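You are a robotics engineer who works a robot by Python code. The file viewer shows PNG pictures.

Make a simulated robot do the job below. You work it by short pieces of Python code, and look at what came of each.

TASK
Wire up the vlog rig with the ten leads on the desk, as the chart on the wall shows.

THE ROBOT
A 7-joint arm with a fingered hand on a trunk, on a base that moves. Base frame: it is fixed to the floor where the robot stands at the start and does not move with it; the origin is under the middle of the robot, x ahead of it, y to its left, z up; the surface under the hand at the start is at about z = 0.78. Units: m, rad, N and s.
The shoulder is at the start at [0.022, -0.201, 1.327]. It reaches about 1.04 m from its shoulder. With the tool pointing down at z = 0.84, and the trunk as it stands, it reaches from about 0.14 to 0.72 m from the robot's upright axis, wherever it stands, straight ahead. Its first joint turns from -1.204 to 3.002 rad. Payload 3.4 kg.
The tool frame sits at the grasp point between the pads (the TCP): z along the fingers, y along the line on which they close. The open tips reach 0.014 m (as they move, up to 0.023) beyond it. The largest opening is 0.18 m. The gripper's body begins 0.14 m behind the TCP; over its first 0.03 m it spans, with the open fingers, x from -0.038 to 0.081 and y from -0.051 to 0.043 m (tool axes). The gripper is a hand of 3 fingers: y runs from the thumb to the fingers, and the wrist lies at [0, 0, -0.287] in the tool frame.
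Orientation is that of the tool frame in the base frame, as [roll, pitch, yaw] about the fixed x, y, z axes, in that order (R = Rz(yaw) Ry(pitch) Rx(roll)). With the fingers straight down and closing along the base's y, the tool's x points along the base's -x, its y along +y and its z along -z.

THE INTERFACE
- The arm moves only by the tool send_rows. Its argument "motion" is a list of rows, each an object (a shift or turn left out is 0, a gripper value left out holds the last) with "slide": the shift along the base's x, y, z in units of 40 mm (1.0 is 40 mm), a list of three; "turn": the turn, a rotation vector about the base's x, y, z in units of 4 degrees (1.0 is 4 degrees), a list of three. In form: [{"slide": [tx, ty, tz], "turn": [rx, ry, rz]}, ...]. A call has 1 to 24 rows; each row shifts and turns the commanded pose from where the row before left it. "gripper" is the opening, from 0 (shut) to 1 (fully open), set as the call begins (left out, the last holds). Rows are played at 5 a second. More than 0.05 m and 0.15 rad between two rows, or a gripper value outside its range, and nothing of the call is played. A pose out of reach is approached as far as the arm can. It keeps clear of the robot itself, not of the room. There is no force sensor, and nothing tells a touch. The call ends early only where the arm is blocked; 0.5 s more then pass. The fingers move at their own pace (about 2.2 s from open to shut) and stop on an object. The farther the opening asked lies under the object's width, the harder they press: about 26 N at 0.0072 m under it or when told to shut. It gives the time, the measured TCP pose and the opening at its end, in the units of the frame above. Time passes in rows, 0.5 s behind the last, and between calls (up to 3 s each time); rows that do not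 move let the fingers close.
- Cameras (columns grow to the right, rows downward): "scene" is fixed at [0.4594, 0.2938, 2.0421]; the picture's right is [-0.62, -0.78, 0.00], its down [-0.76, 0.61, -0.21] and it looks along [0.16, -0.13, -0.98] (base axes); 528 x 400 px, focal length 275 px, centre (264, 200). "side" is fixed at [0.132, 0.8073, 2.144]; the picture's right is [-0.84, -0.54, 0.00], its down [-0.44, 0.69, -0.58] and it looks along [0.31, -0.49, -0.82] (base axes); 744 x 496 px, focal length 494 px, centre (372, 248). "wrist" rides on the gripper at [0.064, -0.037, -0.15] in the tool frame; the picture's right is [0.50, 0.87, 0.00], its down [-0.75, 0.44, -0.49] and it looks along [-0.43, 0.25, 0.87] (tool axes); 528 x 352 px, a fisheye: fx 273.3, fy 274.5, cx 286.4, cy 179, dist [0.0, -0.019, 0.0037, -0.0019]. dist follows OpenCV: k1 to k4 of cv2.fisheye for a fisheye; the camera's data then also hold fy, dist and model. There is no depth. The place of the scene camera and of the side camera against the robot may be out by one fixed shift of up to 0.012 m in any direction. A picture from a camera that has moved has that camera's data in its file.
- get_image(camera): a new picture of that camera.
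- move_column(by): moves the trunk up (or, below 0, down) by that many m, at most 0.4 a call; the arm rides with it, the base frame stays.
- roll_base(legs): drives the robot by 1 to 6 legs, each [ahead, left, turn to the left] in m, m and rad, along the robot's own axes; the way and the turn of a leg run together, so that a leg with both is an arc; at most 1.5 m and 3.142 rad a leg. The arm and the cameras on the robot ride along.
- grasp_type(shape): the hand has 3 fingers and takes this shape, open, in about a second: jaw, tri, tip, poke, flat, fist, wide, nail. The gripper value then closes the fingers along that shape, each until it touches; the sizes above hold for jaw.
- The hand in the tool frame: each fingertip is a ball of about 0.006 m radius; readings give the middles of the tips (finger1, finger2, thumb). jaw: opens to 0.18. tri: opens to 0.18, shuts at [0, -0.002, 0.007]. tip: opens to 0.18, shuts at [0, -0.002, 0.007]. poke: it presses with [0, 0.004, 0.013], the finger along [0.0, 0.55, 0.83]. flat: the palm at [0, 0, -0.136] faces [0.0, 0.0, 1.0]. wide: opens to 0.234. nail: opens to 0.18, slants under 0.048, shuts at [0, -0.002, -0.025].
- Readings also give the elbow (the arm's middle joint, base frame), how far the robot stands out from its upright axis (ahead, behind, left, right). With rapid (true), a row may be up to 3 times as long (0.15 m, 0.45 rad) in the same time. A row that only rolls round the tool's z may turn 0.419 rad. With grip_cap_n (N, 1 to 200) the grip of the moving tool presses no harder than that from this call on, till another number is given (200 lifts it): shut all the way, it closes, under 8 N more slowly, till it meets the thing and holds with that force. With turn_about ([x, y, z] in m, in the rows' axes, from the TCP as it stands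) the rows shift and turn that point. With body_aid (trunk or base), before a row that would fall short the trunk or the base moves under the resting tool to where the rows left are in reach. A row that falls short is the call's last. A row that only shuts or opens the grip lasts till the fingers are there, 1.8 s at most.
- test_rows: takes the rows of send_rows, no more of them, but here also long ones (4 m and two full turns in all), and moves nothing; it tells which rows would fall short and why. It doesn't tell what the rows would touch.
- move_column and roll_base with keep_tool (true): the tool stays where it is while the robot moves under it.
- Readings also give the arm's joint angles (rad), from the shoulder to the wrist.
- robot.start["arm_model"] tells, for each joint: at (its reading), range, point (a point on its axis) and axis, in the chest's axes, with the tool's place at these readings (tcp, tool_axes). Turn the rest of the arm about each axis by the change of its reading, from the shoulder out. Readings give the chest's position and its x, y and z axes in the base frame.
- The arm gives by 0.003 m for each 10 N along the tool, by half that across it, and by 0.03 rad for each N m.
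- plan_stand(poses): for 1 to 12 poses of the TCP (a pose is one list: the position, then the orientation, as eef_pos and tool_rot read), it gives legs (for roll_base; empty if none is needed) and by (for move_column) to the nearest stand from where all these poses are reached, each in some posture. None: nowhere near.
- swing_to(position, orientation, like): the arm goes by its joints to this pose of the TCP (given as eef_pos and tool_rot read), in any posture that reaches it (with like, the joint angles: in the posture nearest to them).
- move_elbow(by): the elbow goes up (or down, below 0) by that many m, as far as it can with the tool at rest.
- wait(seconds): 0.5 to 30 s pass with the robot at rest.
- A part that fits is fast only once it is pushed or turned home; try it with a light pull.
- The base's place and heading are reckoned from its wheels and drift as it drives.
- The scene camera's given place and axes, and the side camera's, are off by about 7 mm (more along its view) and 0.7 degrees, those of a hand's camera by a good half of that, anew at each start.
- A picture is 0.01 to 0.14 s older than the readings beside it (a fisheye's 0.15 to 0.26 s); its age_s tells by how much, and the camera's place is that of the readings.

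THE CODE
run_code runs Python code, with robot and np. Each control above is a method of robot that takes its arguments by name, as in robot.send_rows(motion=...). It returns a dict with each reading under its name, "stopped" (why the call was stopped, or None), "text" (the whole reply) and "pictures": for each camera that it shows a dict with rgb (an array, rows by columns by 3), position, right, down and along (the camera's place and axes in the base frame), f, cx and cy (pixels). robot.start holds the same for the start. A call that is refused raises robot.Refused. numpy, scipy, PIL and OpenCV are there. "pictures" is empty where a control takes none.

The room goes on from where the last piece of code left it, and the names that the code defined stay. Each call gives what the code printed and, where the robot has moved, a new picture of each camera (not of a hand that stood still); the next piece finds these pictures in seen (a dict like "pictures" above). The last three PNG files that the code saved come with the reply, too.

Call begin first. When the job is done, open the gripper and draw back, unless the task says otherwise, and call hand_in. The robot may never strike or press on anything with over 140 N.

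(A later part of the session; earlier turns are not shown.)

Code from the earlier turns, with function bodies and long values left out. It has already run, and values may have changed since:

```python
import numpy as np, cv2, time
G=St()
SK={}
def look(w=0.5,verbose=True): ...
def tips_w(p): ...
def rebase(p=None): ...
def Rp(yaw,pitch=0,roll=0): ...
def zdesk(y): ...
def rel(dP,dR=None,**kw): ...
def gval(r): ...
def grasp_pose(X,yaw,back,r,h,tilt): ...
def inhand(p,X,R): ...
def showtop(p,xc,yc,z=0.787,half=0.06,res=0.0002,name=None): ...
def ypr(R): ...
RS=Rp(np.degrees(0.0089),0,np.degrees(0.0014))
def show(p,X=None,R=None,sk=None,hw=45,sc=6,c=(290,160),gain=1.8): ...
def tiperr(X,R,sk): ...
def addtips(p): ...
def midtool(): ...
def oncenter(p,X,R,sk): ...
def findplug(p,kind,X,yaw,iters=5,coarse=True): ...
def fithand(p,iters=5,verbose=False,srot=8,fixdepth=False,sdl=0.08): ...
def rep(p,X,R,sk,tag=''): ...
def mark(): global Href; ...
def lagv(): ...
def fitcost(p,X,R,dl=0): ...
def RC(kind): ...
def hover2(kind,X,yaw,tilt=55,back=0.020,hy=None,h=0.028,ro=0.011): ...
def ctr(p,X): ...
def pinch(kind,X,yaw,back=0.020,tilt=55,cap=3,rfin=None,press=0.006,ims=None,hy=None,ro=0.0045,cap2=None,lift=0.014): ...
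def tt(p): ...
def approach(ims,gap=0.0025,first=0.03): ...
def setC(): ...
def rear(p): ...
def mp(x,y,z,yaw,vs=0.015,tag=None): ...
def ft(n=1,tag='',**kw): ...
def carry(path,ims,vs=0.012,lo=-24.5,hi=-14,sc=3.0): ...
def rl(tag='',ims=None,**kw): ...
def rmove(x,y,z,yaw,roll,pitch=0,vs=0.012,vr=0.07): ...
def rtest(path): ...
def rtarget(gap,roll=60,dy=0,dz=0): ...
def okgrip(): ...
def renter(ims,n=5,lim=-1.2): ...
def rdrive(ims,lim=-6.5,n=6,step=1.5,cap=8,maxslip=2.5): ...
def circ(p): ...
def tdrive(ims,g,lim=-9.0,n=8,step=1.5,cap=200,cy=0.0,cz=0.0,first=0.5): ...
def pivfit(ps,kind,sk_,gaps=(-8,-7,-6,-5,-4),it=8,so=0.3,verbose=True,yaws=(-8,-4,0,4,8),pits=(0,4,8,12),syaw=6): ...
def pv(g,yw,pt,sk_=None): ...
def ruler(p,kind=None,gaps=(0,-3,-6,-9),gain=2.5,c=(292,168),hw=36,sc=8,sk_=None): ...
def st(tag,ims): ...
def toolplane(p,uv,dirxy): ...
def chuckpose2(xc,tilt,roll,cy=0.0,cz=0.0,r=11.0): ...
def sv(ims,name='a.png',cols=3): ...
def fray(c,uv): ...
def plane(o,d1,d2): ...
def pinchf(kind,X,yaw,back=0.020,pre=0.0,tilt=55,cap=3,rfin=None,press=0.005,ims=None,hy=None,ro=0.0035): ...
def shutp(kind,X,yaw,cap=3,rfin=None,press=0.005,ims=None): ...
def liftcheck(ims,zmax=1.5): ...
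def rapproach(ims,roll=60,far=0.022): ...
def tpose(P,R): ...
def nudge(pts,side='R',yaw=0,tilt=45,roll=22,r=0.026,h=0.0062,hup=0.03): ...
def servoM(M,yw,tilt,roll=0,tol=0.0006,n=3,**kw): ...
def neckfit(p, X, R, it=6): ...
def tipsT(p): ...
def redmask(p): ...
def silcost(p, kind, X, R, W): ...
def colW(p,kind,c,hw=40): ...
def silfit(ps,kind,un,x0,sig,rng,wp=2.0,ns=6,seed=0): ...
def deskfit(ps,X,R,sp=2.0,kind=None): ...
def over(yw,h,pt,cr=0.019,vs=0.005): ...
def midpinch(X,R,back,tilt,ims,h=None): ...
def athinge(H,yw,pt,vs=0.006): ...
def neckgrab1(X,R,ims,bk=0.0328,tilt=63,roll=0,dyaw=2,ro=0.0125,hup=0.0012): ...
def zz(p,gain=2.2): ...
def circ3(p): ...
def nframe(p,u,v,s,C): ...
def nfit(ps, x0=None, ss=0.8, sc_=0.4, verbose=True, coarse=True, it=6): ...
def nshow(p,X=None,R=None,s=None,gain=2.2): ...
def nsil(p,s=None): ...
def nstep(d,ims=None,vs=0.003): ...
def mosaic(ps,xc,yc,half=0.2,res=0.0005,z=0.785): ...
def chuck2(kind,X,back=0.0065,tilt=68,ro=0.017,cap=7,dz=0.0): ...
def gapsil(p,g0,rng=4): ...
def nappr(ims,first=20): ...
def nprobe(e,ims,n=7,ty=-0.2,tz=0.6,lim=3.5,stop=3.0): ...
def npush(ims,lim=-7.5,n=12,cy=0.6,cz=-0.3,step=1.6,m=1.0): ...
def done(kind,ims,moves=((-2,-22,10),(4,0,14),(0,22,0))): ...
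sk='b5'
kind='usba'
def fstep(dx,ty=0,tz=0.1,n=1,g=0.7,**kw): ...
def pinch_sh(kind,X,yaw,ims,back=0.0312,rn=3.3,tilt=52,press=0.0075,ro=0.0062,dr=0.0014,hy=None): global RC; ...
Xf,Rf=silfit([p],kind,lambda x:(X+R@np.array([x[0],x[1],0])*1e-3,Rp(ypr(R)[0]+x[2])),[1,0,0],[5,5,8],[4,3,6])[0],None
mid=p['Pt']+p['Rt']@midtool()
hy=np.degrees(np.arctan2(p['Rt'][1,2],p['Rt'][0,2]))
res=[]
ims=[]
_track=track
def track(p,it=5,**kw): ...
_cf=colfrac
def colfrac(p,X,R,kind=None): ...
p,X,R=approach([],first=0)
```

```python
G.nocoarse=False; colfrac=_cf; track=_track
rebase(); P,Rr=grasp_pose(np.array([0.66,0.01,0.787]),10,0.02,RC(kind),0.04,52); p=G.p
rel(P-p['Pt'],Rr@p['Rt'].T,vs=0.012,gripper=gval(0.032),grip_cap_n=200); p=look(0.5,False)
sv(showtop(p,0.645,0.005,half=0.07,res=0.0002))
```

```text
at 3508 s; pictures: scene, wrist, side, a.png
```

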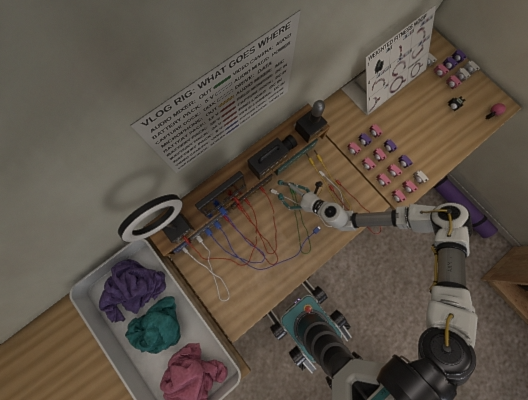

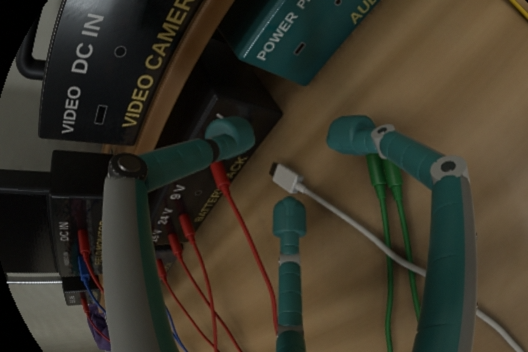

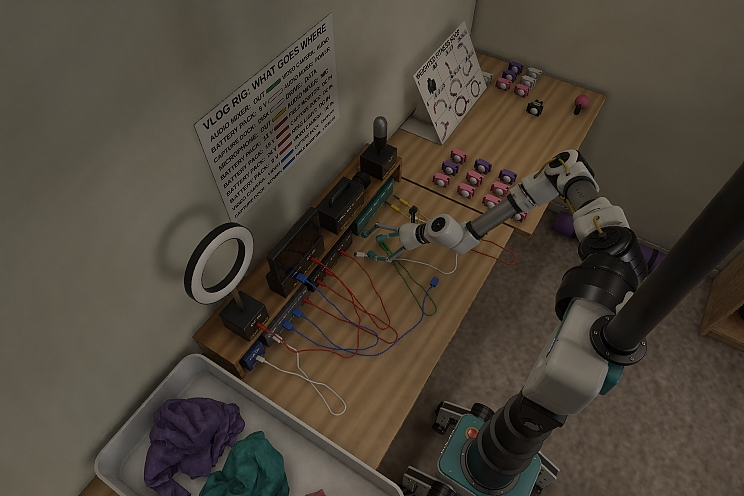

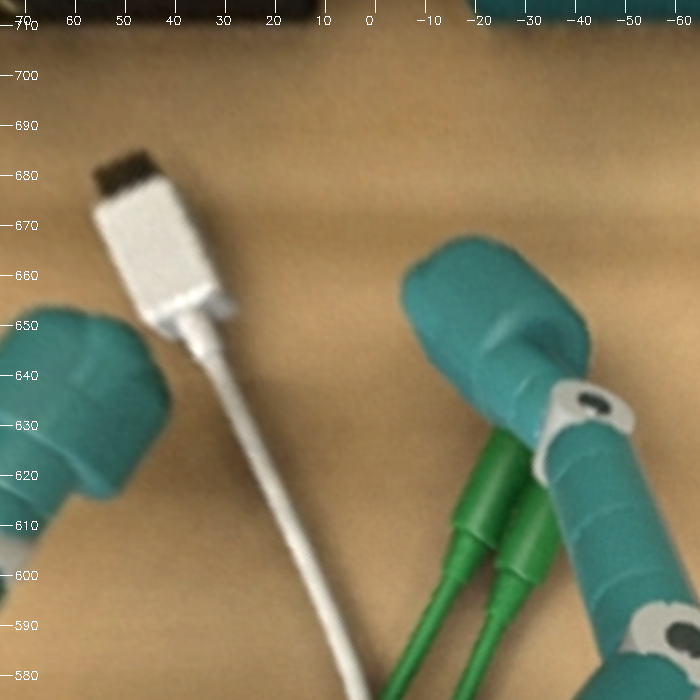

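```python
ims=[]
rel([-0.012,-0.035,0.004],vs=0.012); p=look(0.5,False)
g1=findplug(p,'aux',np.array([0.631,-0.031,0.7865]),-26,7,False); g2=findplug(p,'aux',np.array([0.624,-0.040,0.7865]),-27,7,False); print(g1,g2)
G.kind='aux'; o=show(p,g1[0],Rp(g1[1]),c=ctr(p,g1[0]-Rp(g1[1])[:,0]*0.012)); ims.append(o); ims.append(show(p,g2[0],Rp(g2[1]),c=ctr(p,g1[0]-Rp(g1[1])[:,0]*0.012)))
X,yaw=hover2(kind,np.array([0.675,0.048]),26,tilt=53,h=0.03)
X,R=pinch(kind,X,yaw,back=0.023,tilt=53,rfin=RC(kind)-0.0012,cap=3,press=0.0065,lift=0,ims=ims); print(tipsT(G.p)); sv(ims,cols=4)
```

```text
(array([ 0.6308, -0.0305,  0.7858]), np.float64(-24.101598849974827)) (array([ 0.6232, -0.0392,  0.7857]), np.float64(-24.800956224615984))
found [675.7  48.5 785.3] 25.4 cost 0.23 nlm 16
down [[-24.4, -16.6, 4.3], [-24.6, 18.4, 3.5], [-7.2, 1.0, 28.2]]
shut 0.0187 [[-24.1, -13.6, 1.8], [-24.4, 12.2, 1.8], [-14.2, 0.1, 16.5]] [1.56 1.12 0.  ] 1.5 lag [ 0.4 -0.4  1.3]
[[13.1, 5.8, 6.6], [-12.7, 6.1, 6.0], [-0.7, -11.8, 5.6]]
at 3525 s; pictures: scene, wrist, side
```

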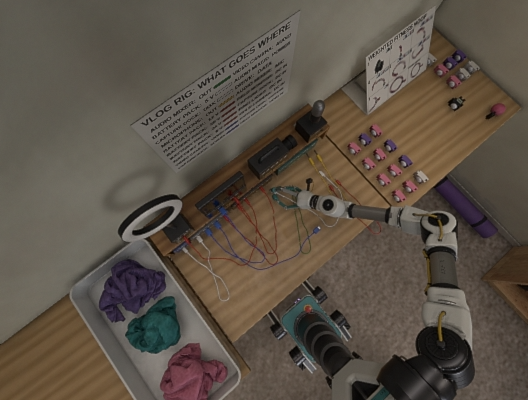

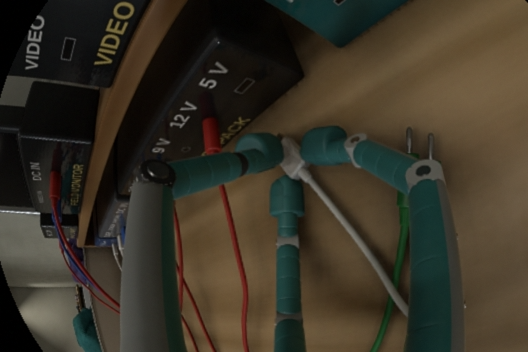

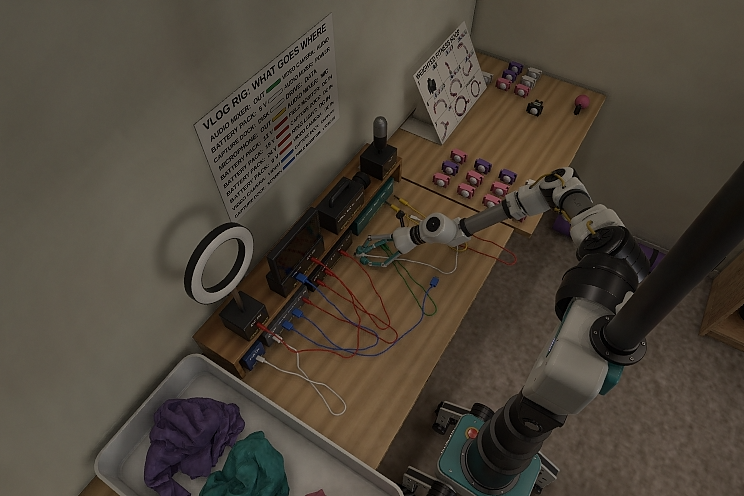

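```python
ims=[]
rel([0,0,0.008],vs=0.004); G.ft=[[],[],[]]; G.tz=1.7; G.ty=0.7; G.sz=1.0; p=look(0.5,False); X,R=track(p,5); rep(p,X,R,sk,'lifted'); print(colfrac(p,X,R))
r=carry([(0.668,0.030,0.803,16),(0.655,0.0,0.807,0),(0.641,-0.026,0.806,-15),(0.6328,-0.0374,0.801,-23)],ims,vs=0.008,lo=-26.5)
if r is not None:
    p,X,R=r; ims.append(showtop(p,0.615,-0.025,z=0.79,half=0.054,res=0.0002))
sv(ims)
```

```text
lifted tip [-29.39  15.06 -25.62] ypr [26.2 -3.5  1.4] mid [-23.8  -0.1   1.6] dl 0.18 cost 0.39 nlm 16 t 3526
0.875
at [668.  28. 805.] [16.1  0.4  0.9] mid [-23.4   0.3   1. ] c 0.31 n 19
        [[13.1, 5.8, 6.6], [-12.7, 6.1, 6.0], [-0.7, -11.8, 5.6]] 0.0187
at [655.   1. 805.] [-0.3  0.1 -0.8] mid [-23.2   0.4   0.9] c 0.31 n 24
        [[13.1, 5.8, 6.6], [-12.7, 6.1, 6.0], [-0.7, -11.8, 5.6]] 0.0187
at [641. -26. 808.] [-14.   -0.6   0.9] mid [-23.3   0.5   0.7] c 0.32 n 29
        [[13.1, 5.8, 6.6], [-12.7, 6.1, 6.0], [-0.7, -11.8, 5.6]] 0.0187
at [632. -38. 800.] [-22.9  -0.9  -0.4] mid [-23.4   0.6   0.7] c 0.32 n 25
        [[13.1, 5.8, 6.6], [-12.7, 6.1, 6.0], [-0.7, -11.8, 5.6]] 0.0187
at 3535 s; pictures: scene, wrist, side, a.png
```

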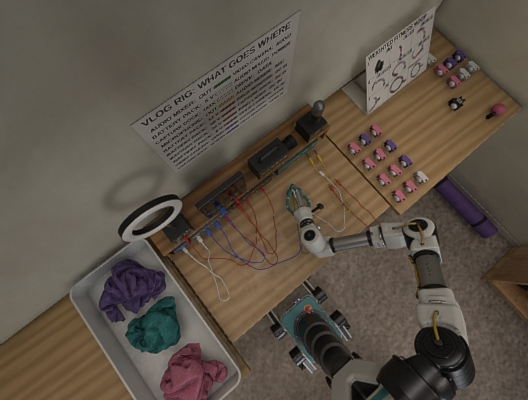

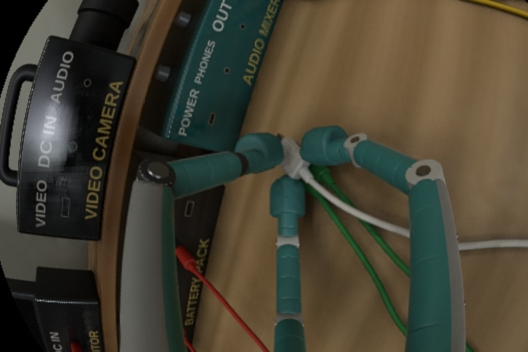

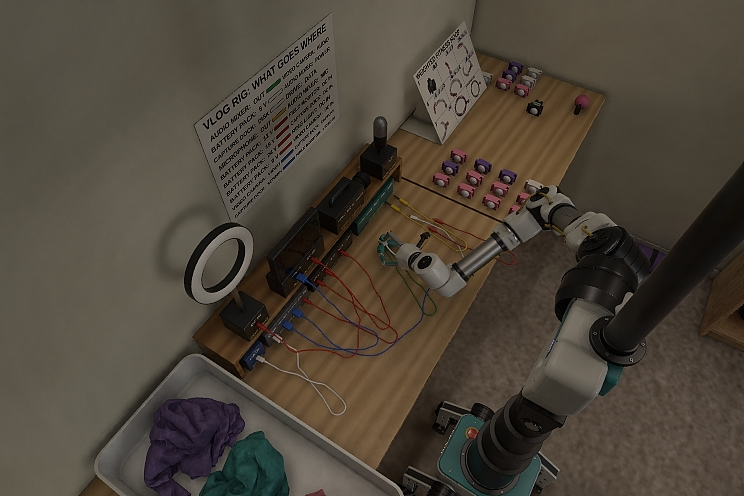

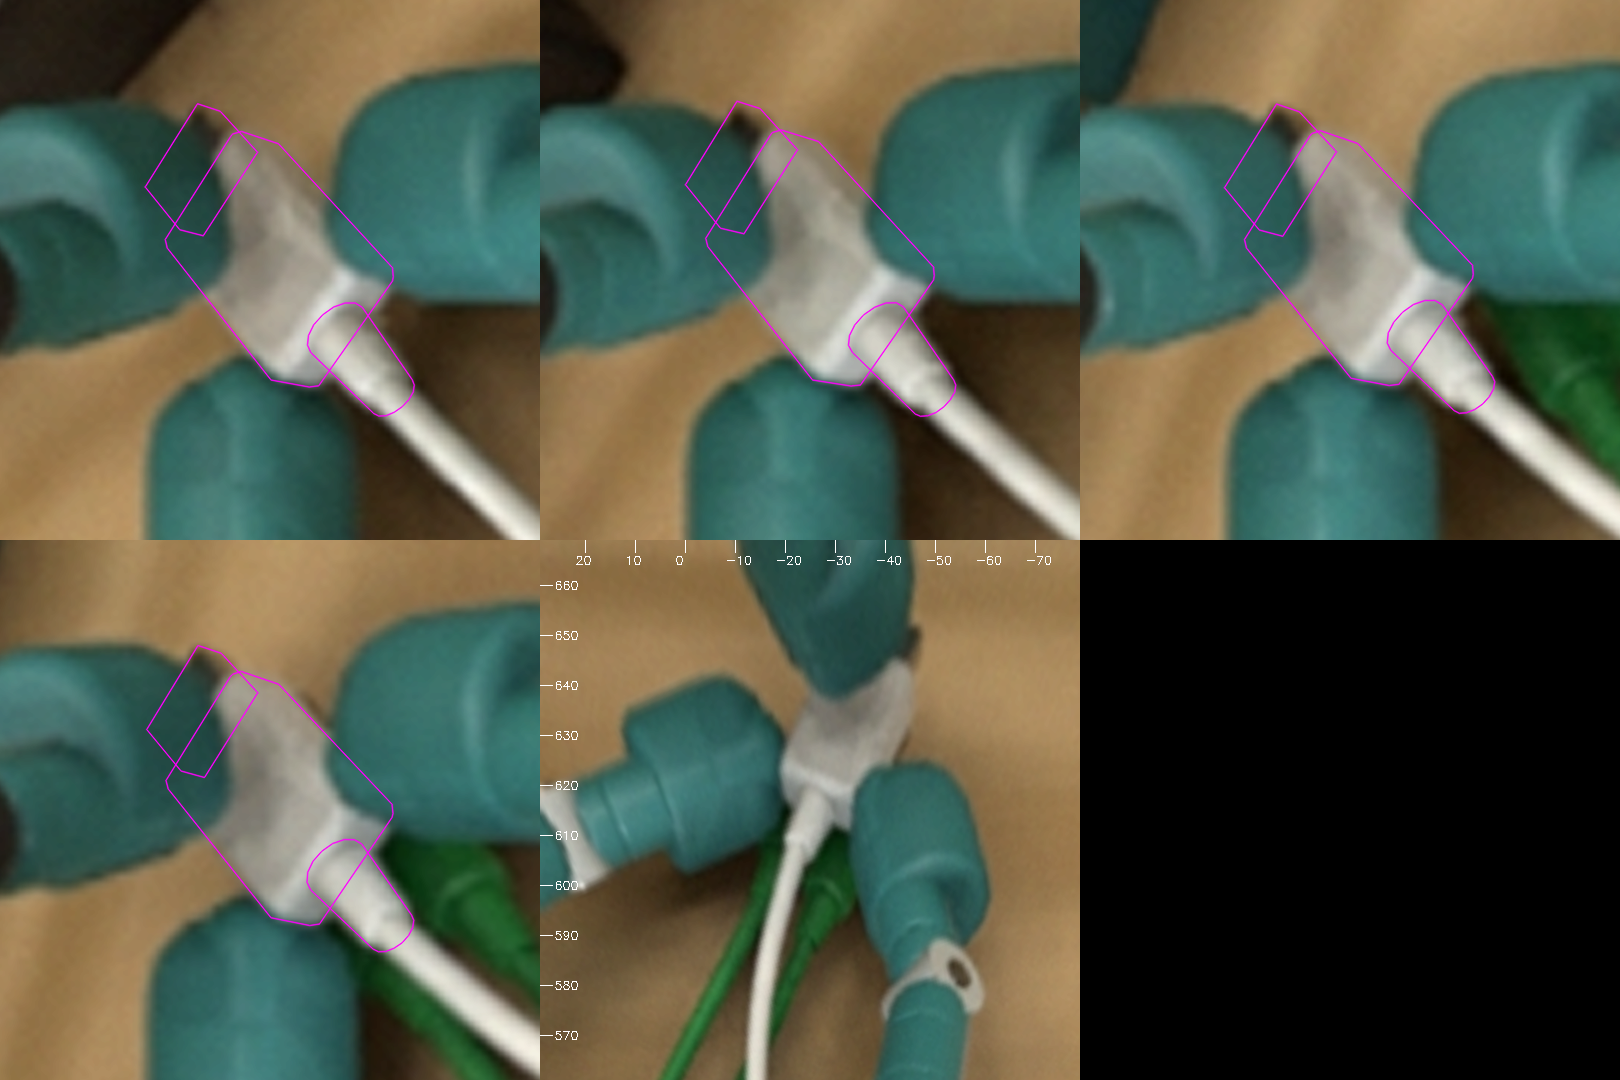

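```python
ims=[]; G.sz=3.0; mark(); zd=zdesk(-0.035)
for k in range(7):
    h=(tips_w(G.p)[:2,2].mean()-zd)*1e3
    if h<13.4: break
    rel([0,0,-min(max(h-13.0,0.8),2.2)*1e-3],vs=0.003); p=look(0.5,False); X,R=fithand(p,4); t=tips_w(p)
    print('h',np.round((t[:2,2]-zd)*1e3,1),'plug h %.1f'%((X[2]-R[2,0]*0.023-zd)*1e3),np.round(ypr(R),1),'mid',np.round(R.T@(p['Pt']+p['Rt']@midtool()-X)*1e3,1),'lag',np.round(lagv(),1),G.r['width']); ims.append(show(p,X,R))
sv(ims[-6:])
```

```text
h [17.7 16.5] plug h 17.1 [-22.8  -1.6  -2. ] mid [-22.8   0.9   0.1] lag [ 0.3 -0.9 -0.2] 0.0187
h [16.3 16.8] plug h 15.3 [-23.5  -0.7  -0.6] mid [-23.3   0.6   0.8] lag [ 0.4 -0.4  0.6] 0.0187
h [14.6 13.9] plug h 12.9 [-23.4   0.4  -0.3] mid [-23.3   0.5   0.9] lag [1.3 0.6 0.1] 0.0187
h [14.1 14.7] plug h 12.7 [-24.4   2.    0.7] mid [-23.5   0.3   0.8] lag [0.2 0.2 0.9] 0.0183
h [13.1 13.7] plug h 13.5 [-24.2   1.7  -0.6] mid [-22.5   0.9  -1. ] lag [0.7 1.  1.3] 0.018
h [13.1 13.7] plug h 13.1 [-24.4   2.2  -0.2] mid [-23.2   0.4  -0.6] lag [0.3 0.5 2. ] 0.018
at 3542 s; pictures: scene, wrist, side, a.png
```

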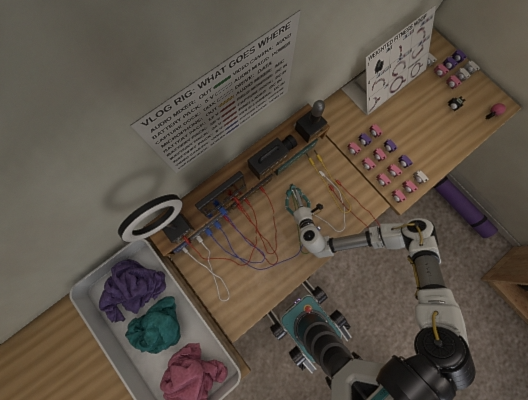

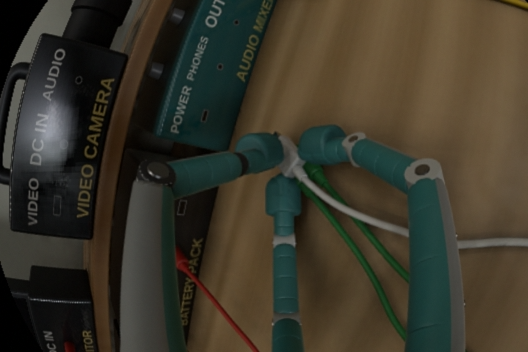

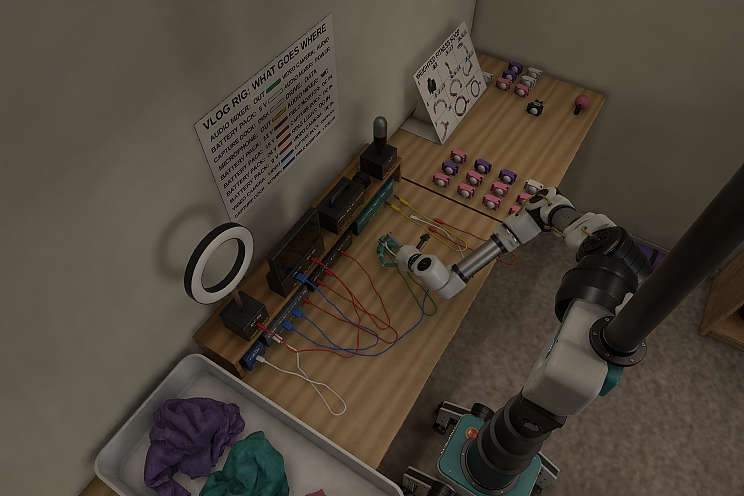

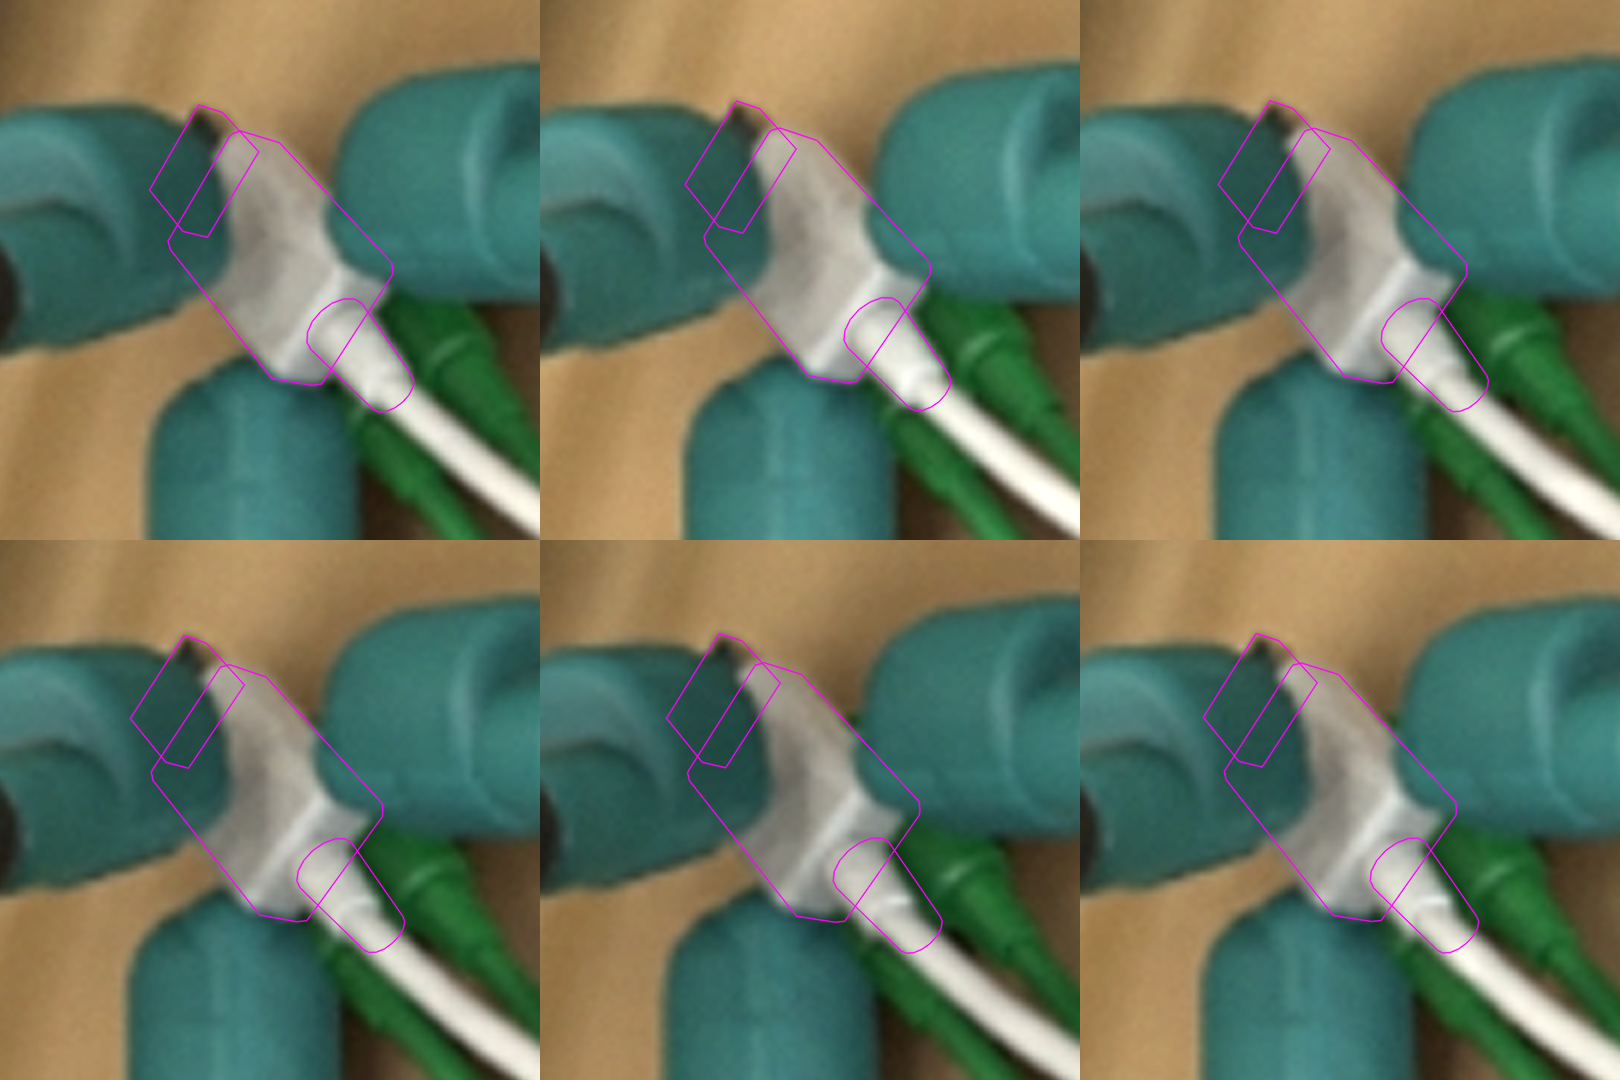

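```python
ims=[]
rel([0,0,0],gripper=gval(RC(kind)-0.0030),grip_cap_n=200,hold=3); p=look(0.5,False); print(G.r['width'],tt(p),np.round((tips_w(p)[:2,2]-zd)*1e3,1)); ims.append(show(p))
rel([0,0,0.004],vs=0.003,grip_cap_n=3); p=look(0.5,False); print(G.r['width'],tt(p),np.round((tips_w(p)[:2,2]-zd)*1e3,1)); ims.append(show(p))
rel([0,0,0.007],vs=0.004); G.ft=[[],[],[]]; G.tz=0; G.sz=2.0; p=look(0.5,False); X,R=track(p,5); rep(p,X,R,sk,'lifted'); print(G.r['width'],tt(p),colfrac(p,X,R)); ims.append(show(p,X,R)); sv(ims)
```

```text
0.0172 [[12.2, 0.8, 4.8], [-12.5, 0.9, 4.9], [0.3, -3.9, 3.0]] [16.9 15.5]
0.0166 [[12.3, 5.4, 7.4], [-12.9, 5.1, 7.7], [0.3, -11.0, 5.3]] [14.8 13.7]
lifted tip [-73.59 -79.64 -14.99] ypr [-22.1  -3.7  -2.7] mid [-22.3   0.4  -0.5] dl 0.07 cost 0.36 nlm 26 t 3547
0.0169 [[14.0, 6.4, 7.0], [-12.8, 5.0, 6.7], [0.3, -11.0, 5.3]] 0.875
at 3547 s; pictures: scene, wrist, side, a.png
```

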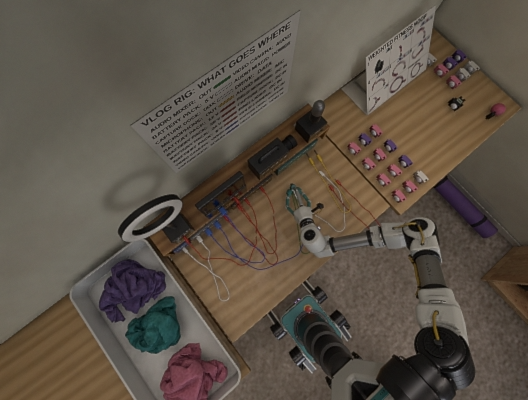

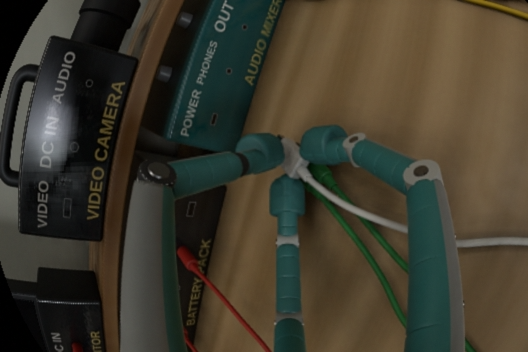

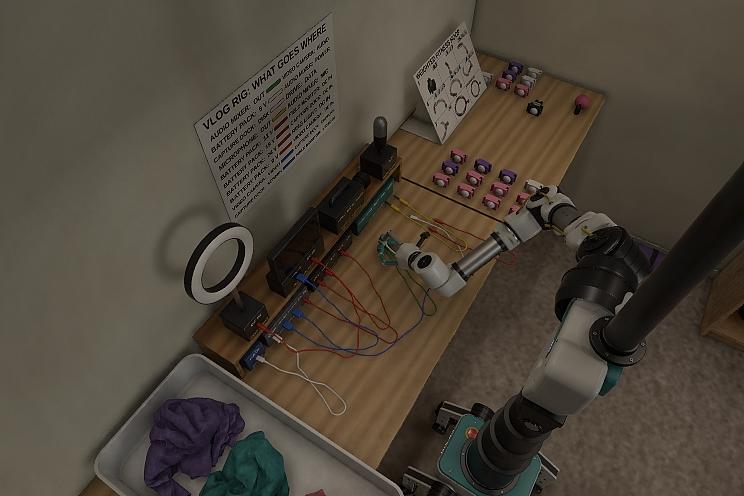

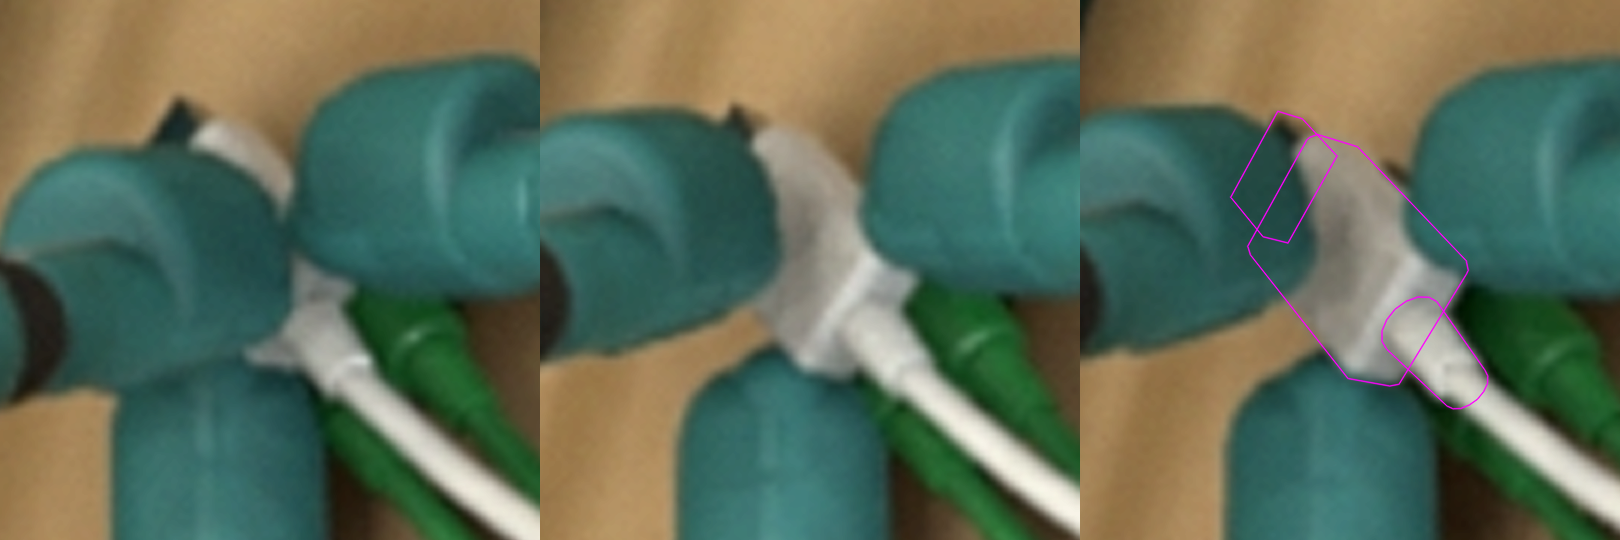

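```python
ims=[]; G.tz=-0.3; G.sz=1.0; G.ty=0.5
r=carry([(0.642,-0.022,0.810,-14),(0.658,0.008,0.815,-4),(0.672,0.036,0.817,0.5)],ims,vs=0.01,lo=-26.5)
if r is not None: p,X,R=approach(ims,first=0.018)
sv(ims[-3:])
```

```text
at [641. -23. 809.] [-13.2  -1.4  -0.2] mid [-22.5   0.5  -0.6] c 0.40 n 31
        [[14.0, 6.4, 7.0], [-12.8, 5.0, 6.7], [0.3, -11.0, 5.3]] 0.0169
at [658.   8. 816.] [-4.8 -0.   0.8] mid [-22.9   0.5  -0.6] c 0.38 n 31
        [[13.4, 6.7, 6.8], [-12.8, 5.0, 6.7], [0.3, -11.0, 5.3]] 0.0174
at [673.  37. 817.] [ 0.   0.5 -0.2] mid [-23.2   0.4  -0.4] c 0.37 n 25
        [[13.4, 6.7, 6.8], [-12.8, 5.0, 6.7], [0.3, -11.0, 5.3]] 0.0174
far tip [-18.81  -0.55  -1.11] ypr [-0.3  0.6  0.5] mid [-22.8   0.4  -0.6] oc [-19.7  -0.9  -0.4   1.1] lag [13.2  2.3 -2.3] c 0.34 n 26 t 3553
8 tip [-8.21  0.14  1.54] ypr [-0.3  0.1  0.8] mid [-22.8   0.5  -0.7] oc [-6.7  0.7  0.4 -2. ] lag [10.6  0.8  2.8] c 0.38 n 26 t 3555
3 tip [-3.11  0.88 -0.2 ] ypr [ 0.5 -1.   0. ] mid [-23.    0.4  -0.5] oc [-3.7  0.6  0.3  0.9] lag [10.4  1.3  3.4] c 0.38 n 26 t 3557
al tip [-3.32  0.19 -0.44] ypr [ 0.3 -0.1 -0.2] mid [-22.6   0.4  -0.8] oc [-3.9 -0.  -0.   0.7] lag [10.5  1.4  2.2] c 0.38 n 26 t 3558
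al tip [-2.86  0.02  0.32] ypr [ 0.6 -0.8  0.2] mid [-23.    0.4  -0.5] oc [-2.5  0.1  0.1 -0.4] lag [10.6  1.1  3.4] c 0.42 n 26 t 3560
at 3560 s; pictures: scene, wrist, side, a.png
```

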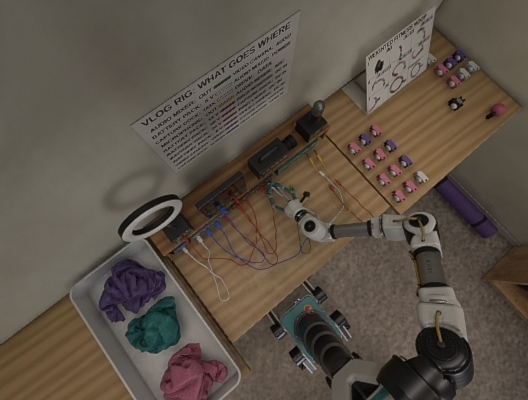

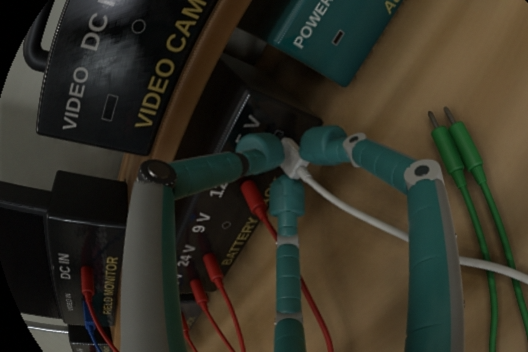

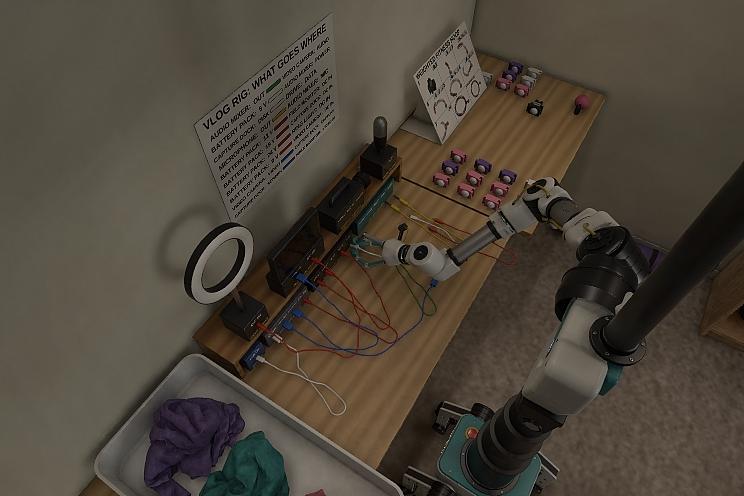

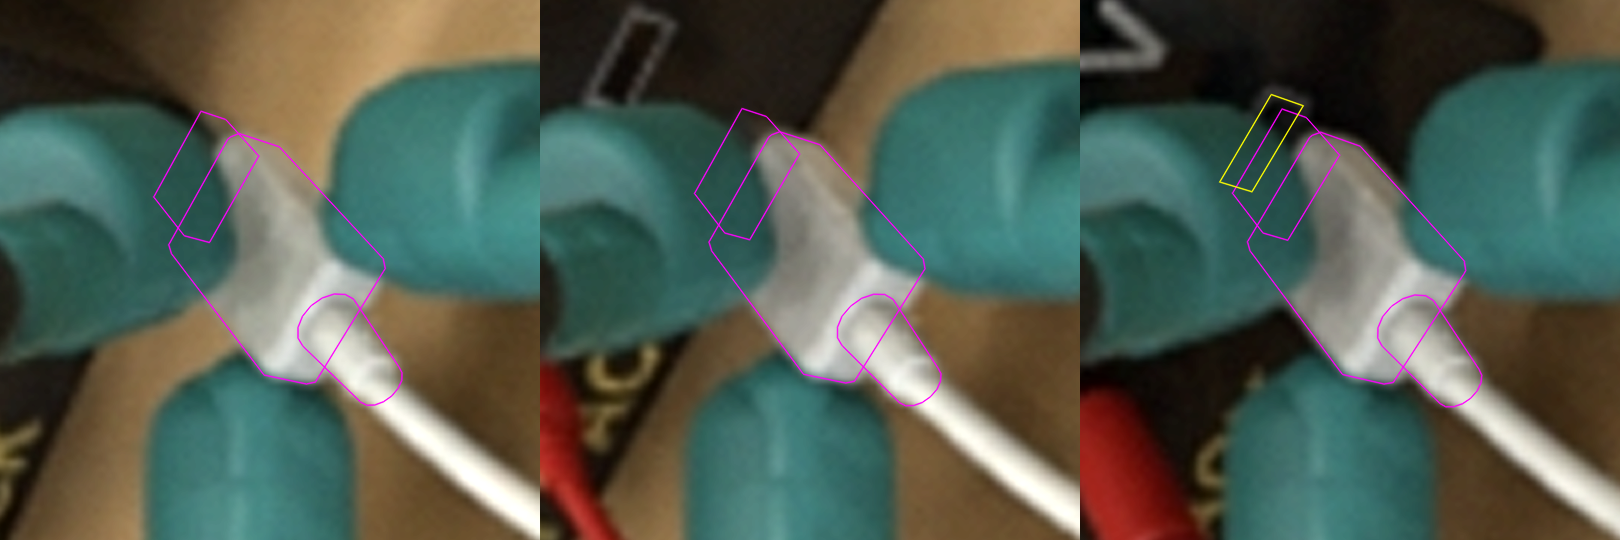

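```python
ims=[]; setC(); mark(); m0=(R.T@(p['Pt']+p['Rt']@midtool()-X)*1e3)[0]
p,X,R=fstep(1.2,-0.1,0.2,g=0.5)
for k in range(8):
    e=tiperr(X,R,sk); dx=0.8 if (np.abs(e[1:]-[-0.1,0.2]).max()<0.6 or e[0]<-1.6 or e[0]>0.2) else 0.0
    if e[0]>-0.5:
        r=rear(p); rel(RS@np.array([0.8,np.clip(-0.1-r[1],-1,1)*0.5,np.clip(0.2-r[2],-1,1)*0.5])*1e-3,vs=0.0015); p,X,R=ft(1,'in'); print('      rear',np.round(rear(p),1))
    else: p,X,R=fstep(dx,-0.1,0.2,g=0.5)
    m=(R.T@(p['Pt']+p['Rt']@midtool()-X)*1e3)[0]
    if m-m0>1.0 or tiperr(X,R,sk)[0]>2.5 or lagv()[0]<-1.8: break
ims.append(show(p,X,R,sk)); sv(ims)
```

```text
f tip [-2.47  0.1   0.09] ypr [ 0.4 -0.8 -0. ] mid [-22.6   0.5  -0.8] oc [-2.4  0.1  0.1 -0.1] lag [-0.5  0.4 -0.4] c 0.38 n 26 t 3561
      rear [-34.    0.1   0.3] 0.0174
f tip [-1.05 -0.16 -0.05] ypr [ 0.9 -0.8 -0.1] mid [-22.6   0.5  -0.7] oc [-1.  -0.1 -0.1 -0. ] lag [ 0.2 -0.1 -0.5] c 0.34 n 26 t 3562
      rear [-32.6  -0.6   0.2] 0.0174
f tip [-1.17 -0.48  0.16] ypr [ 0.6  0.8 -0.9] mid [-22.3   0.4  -0.8] oc [-0.8 -0.3 -0.2 -0.5] lag [-0.4 -0.3 -1.4] c 0.42 n 26 t 3563
      rear [-32.3  -0.7  -0.5] 0.0175
f tip [-0.68 -0.45  0.44] ypr [ 1.8  1.2 -0.7] mid [-22.1   0.4  -0.6] oc [-0.  -0.2 -0.1 -0.9] lag [-0.5 -1.1 -1.2] c 0.41 n 26 t 3564
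      rear [-31.6  -1.4  -0.3] 0.0174
f tip [-0.22 -0.36 -0.11] ypr [ 1.   1.4 -0.8] mid [-22.3   0.6  -0.3] oc [-0.1 -0.3 -0.2 -0.1] lag [-1.1 -0.8 -1.6] c 0.36 n 26 t 3565
      rear [-31.4  -0.9  -0.8] 0.0174
in tip [ 0.51 -0.3  -0.03] ypr [ 0.1  1.2 -0.9] mid [-21.7   0.7  -0. ] oc [ 0.6 -0.3 -0.1 -0.2] lag [-0.6 -0.6 -1.6] c 0.36 n 26 t 3566
      rear [-30.1  -0.3  -0.3]
at 3566 s; pictures: scene, wrist, side, a.png
```

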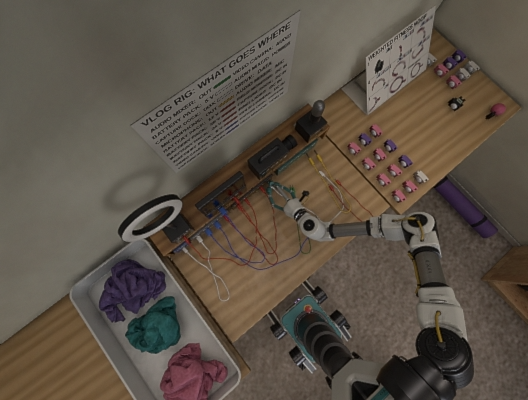

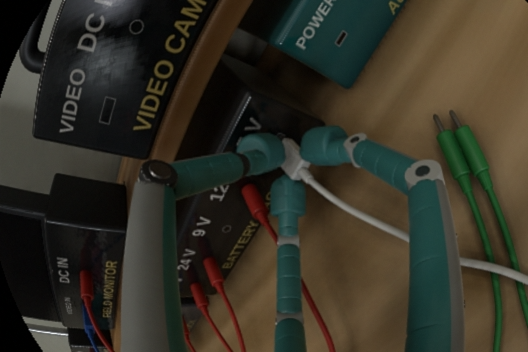

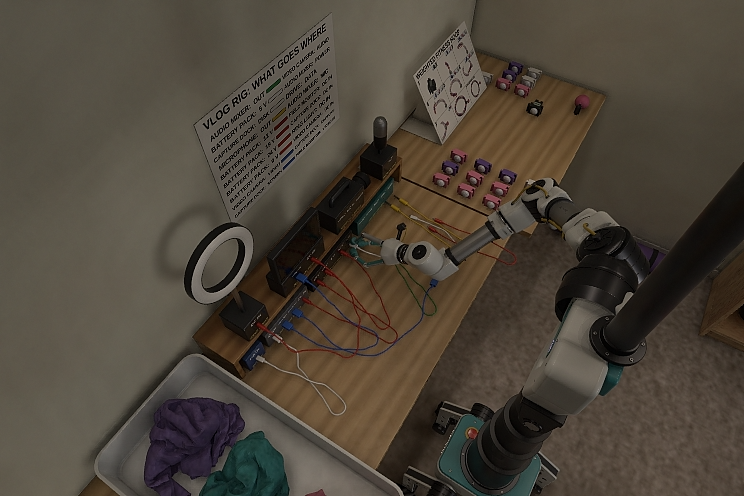

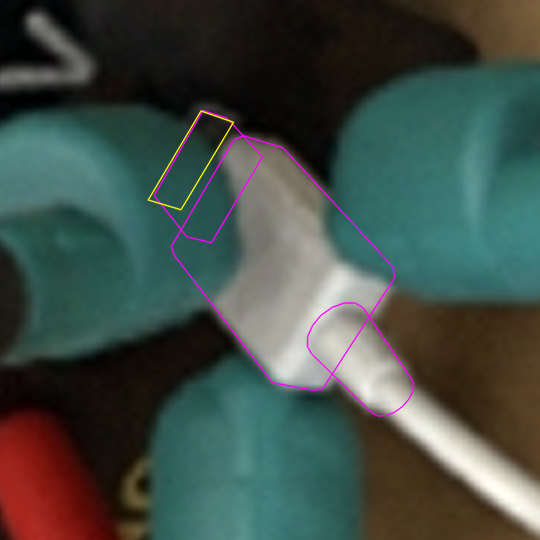

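```python
ims=[]
def pstep(dx,ty=-0.1,tz=0.3,**kw):
    r=rear(G.p); rel(RS@np.array([dx,np.clip(ty-r[1],-1.2,1.2)*0.55,np.clip(tz-r[2],-1.2,1.2)*0.55])*1e-3,vs=0.0015,**kw)
    p=look(0.5,False); addtips(p); X,R=fithand(p,5); m=R.T@(p['Pt']+p['Rt']@midtool()-X)*1e3; th=(tips_w(p)[2]-SK[sk])@RS*1e3
    print('tip',np.round(tiperr(X,R,sk),1),'oc %.1f'%oncenter(p,X,R,sk)[0],np.round(ypr(RS.T@R),1),'mid',np.round(m,1),'rear',np.round(rear(p),1),'lag',np.round(lagv(),1),'th',np.round(th[[0,2]],1),G.r['width'],'c %.2f col %.1f'%(G.cost,colfrac(p,X,R)))
    return p,X,R,m,th
p,X,R,m,th=pstep(0.8,grip_cap_n=6,hold=1); ims.append(show(p,X,R,sk))
p,X,R,m,th=pstep(0.8); p,X,R,m,th=pstep(0.8,grip_cap_n=12,hold=1); ims.append(show(p,X,R,sk))
p,X,R,m,th=pstep(1.0); ims.append(show(p,X,R,sk)); sv(ims)
```

```text
tip [ 1.  -0.6  0.5] oc 1.8 [-0.3 -1.4 -1.6] mid [-21.1   1.   -1.2] rear [-29.3  -0.1   0.6] lag [-0.6 -0.5 -1. ] th [-24.8  11.1] 0.0144 c 0.34 col 0.8
tip [ 1.4 -0.6  0.5] oc 2.2 [-0.3 -0.6 -0.5] mid [-21.3   0.6  -1.2] rear [-29.   -0.5   0.1] lag [-1.1 -0.9 -1.4] th [-24.5  10.7] 0.0144 c 0.30 col 0.7
tip [ 2.1 -0.7  1.1] oc 3.6 [-1.6 -0.3 -0.9] mid [-21.2   0.3  -0.4] rear [-28.2  -0.2   0.6] lag [-1.1 -0.9 -1. ] th [-27.4   9.4] 0.0159 c 0.29 col 0.7
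tip [ 1.7 -0.8  1.2] oc 3.2 [-1.6 -1.1 -2.3] mid [-20.6   0.5  -0.5] rear [-28.1  -0.2   0.6] lag [-2.  -0.9 -0.8] th [-27.3   9.5] 0.0159 c 0.34 col 0.7
at 3570 s; pictures: scene, wrist, side, a.png
```

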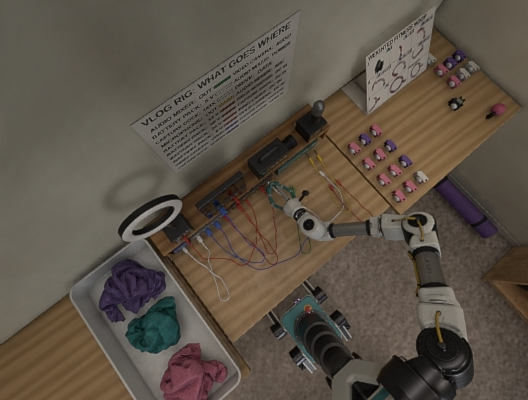

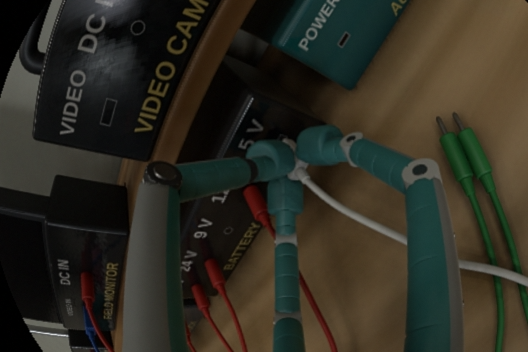

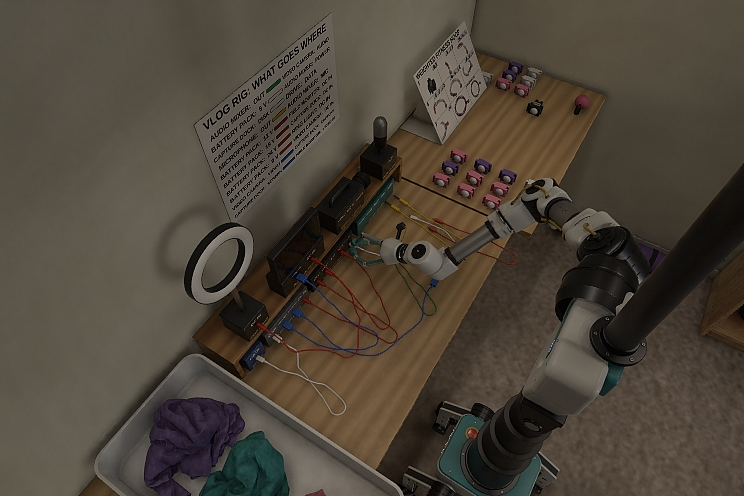

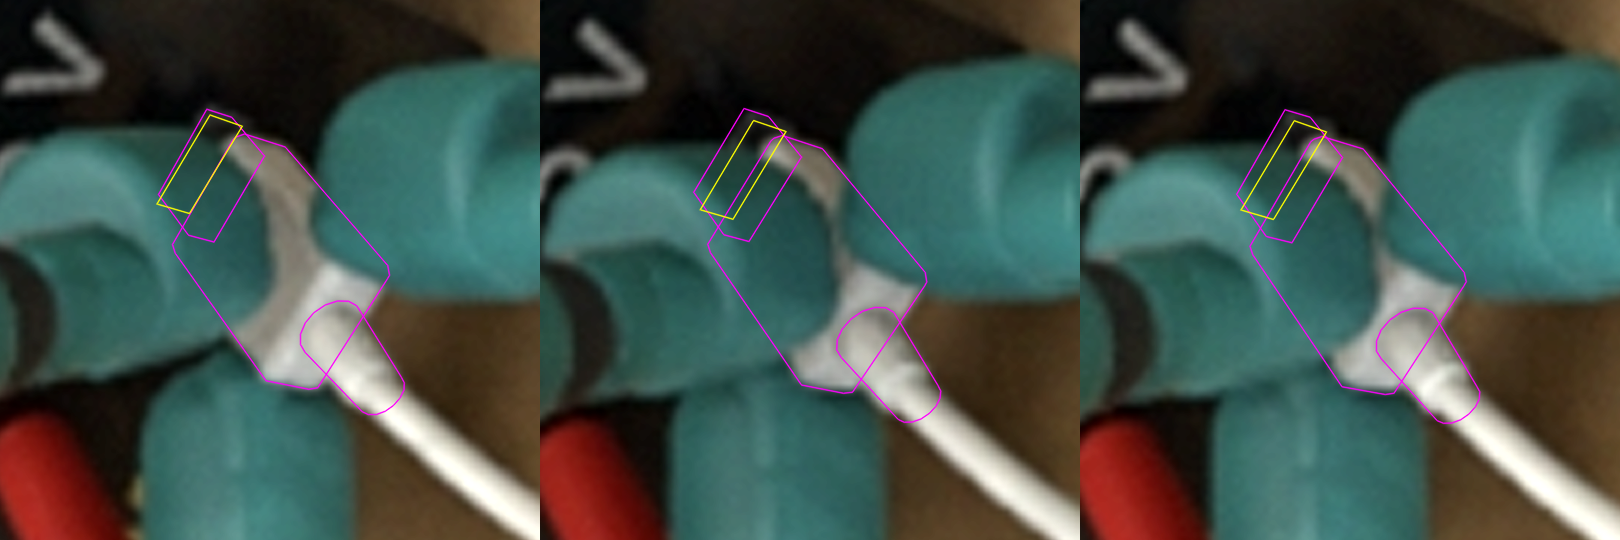

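```python
ims=[]
p,X,R,m,th=pstep(1.0,ty=-0.3,tz=0.5,grip_cap_n=200,hold=1); m0=m[0]
for k in range(12):
    p,X,R,m,th=pstep(1.5,ty=-0.3,tz=0.5); ims.append(show(p,X,R,sk))
    if lagv()[0]<-8.5 or m[0]-m0>4 or th[0]>-8: break
sv(ims[::-3][:3][::-1])
```

```text
tip [ 2.  -0.7  0.9] oc 3.2 [-1.7 -0.3 -0.9] mid [-20.3   0.6  -0.2] rear [-27.5   0.1   0.2] lag [-2.4 -0.6 -1.2] th [-26.3   9.1] 0.0149 c 0.32 col 0.6
tip [ 2.6 -0.4  1. ] oc 3.8 [-2.8 -0.3 -1. ] mid [-20.2   0.7   0.3] rear [-26.9   1.    0.7] lag [-3.3  0.6 -0.8] th [-23.5  10. ] 0.0118 c 0.31 col 0.6
tip [ 7.6  1.3 -1.5] oc 5.5 [ 3.2 -5.9  6.8] mid [-20.2   0.8  -0.1] rear [-22.1  -0.2   1.1] lag [ 0.1  0.1 -0.4] th [-13.5  16.2] 0.0123 c 0.53 col 1.0
tip [ 6.2  2.1 -5.2] oc 0.4 [  5.1 -13.    6.7] mid [-19.3   0.5  -0.2] rear [-21.7  -0.5   0.6] lag [-1.1 -0.2 -0.5] th [-13.1  15.7] 0.0122 c 0.56 col 1.0
tip [ 5.1  2.2 -6.3] oc -1.6 [  7.2 -17.5   6.5] mid [-17.1   0.7  -1.4] rear [-20.6  -0.4   0.8] lag [-1.5 -0.3 -0.3] th [-12.   15.9] 0.0118 c 0.46 col 1.0
tip [ 7.1  3.7 -8.1] oc -1.8 [  8.4 -18.2   7.5] mid [-18.4   0.3  -1.2] rear [-19.5  -0.4   0.2] lag [-1.9 -0.3 -0.7] th [-10.9  15.4] 0.012 c 0.39 col 1.0
tip [ 5.4  3.4 -7.1] oc -2.5 [  8.5 -19.7   6.3] mid [-16.    0.6  -2.3] rear [-19.2   0.1   0.2] lag [-3.   0.2 -0.8] th [-10.5  15.4] 0.0117 c 0.30 col 1.0
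at 3581 s; pictures: scene, wrist, side, a.png
```

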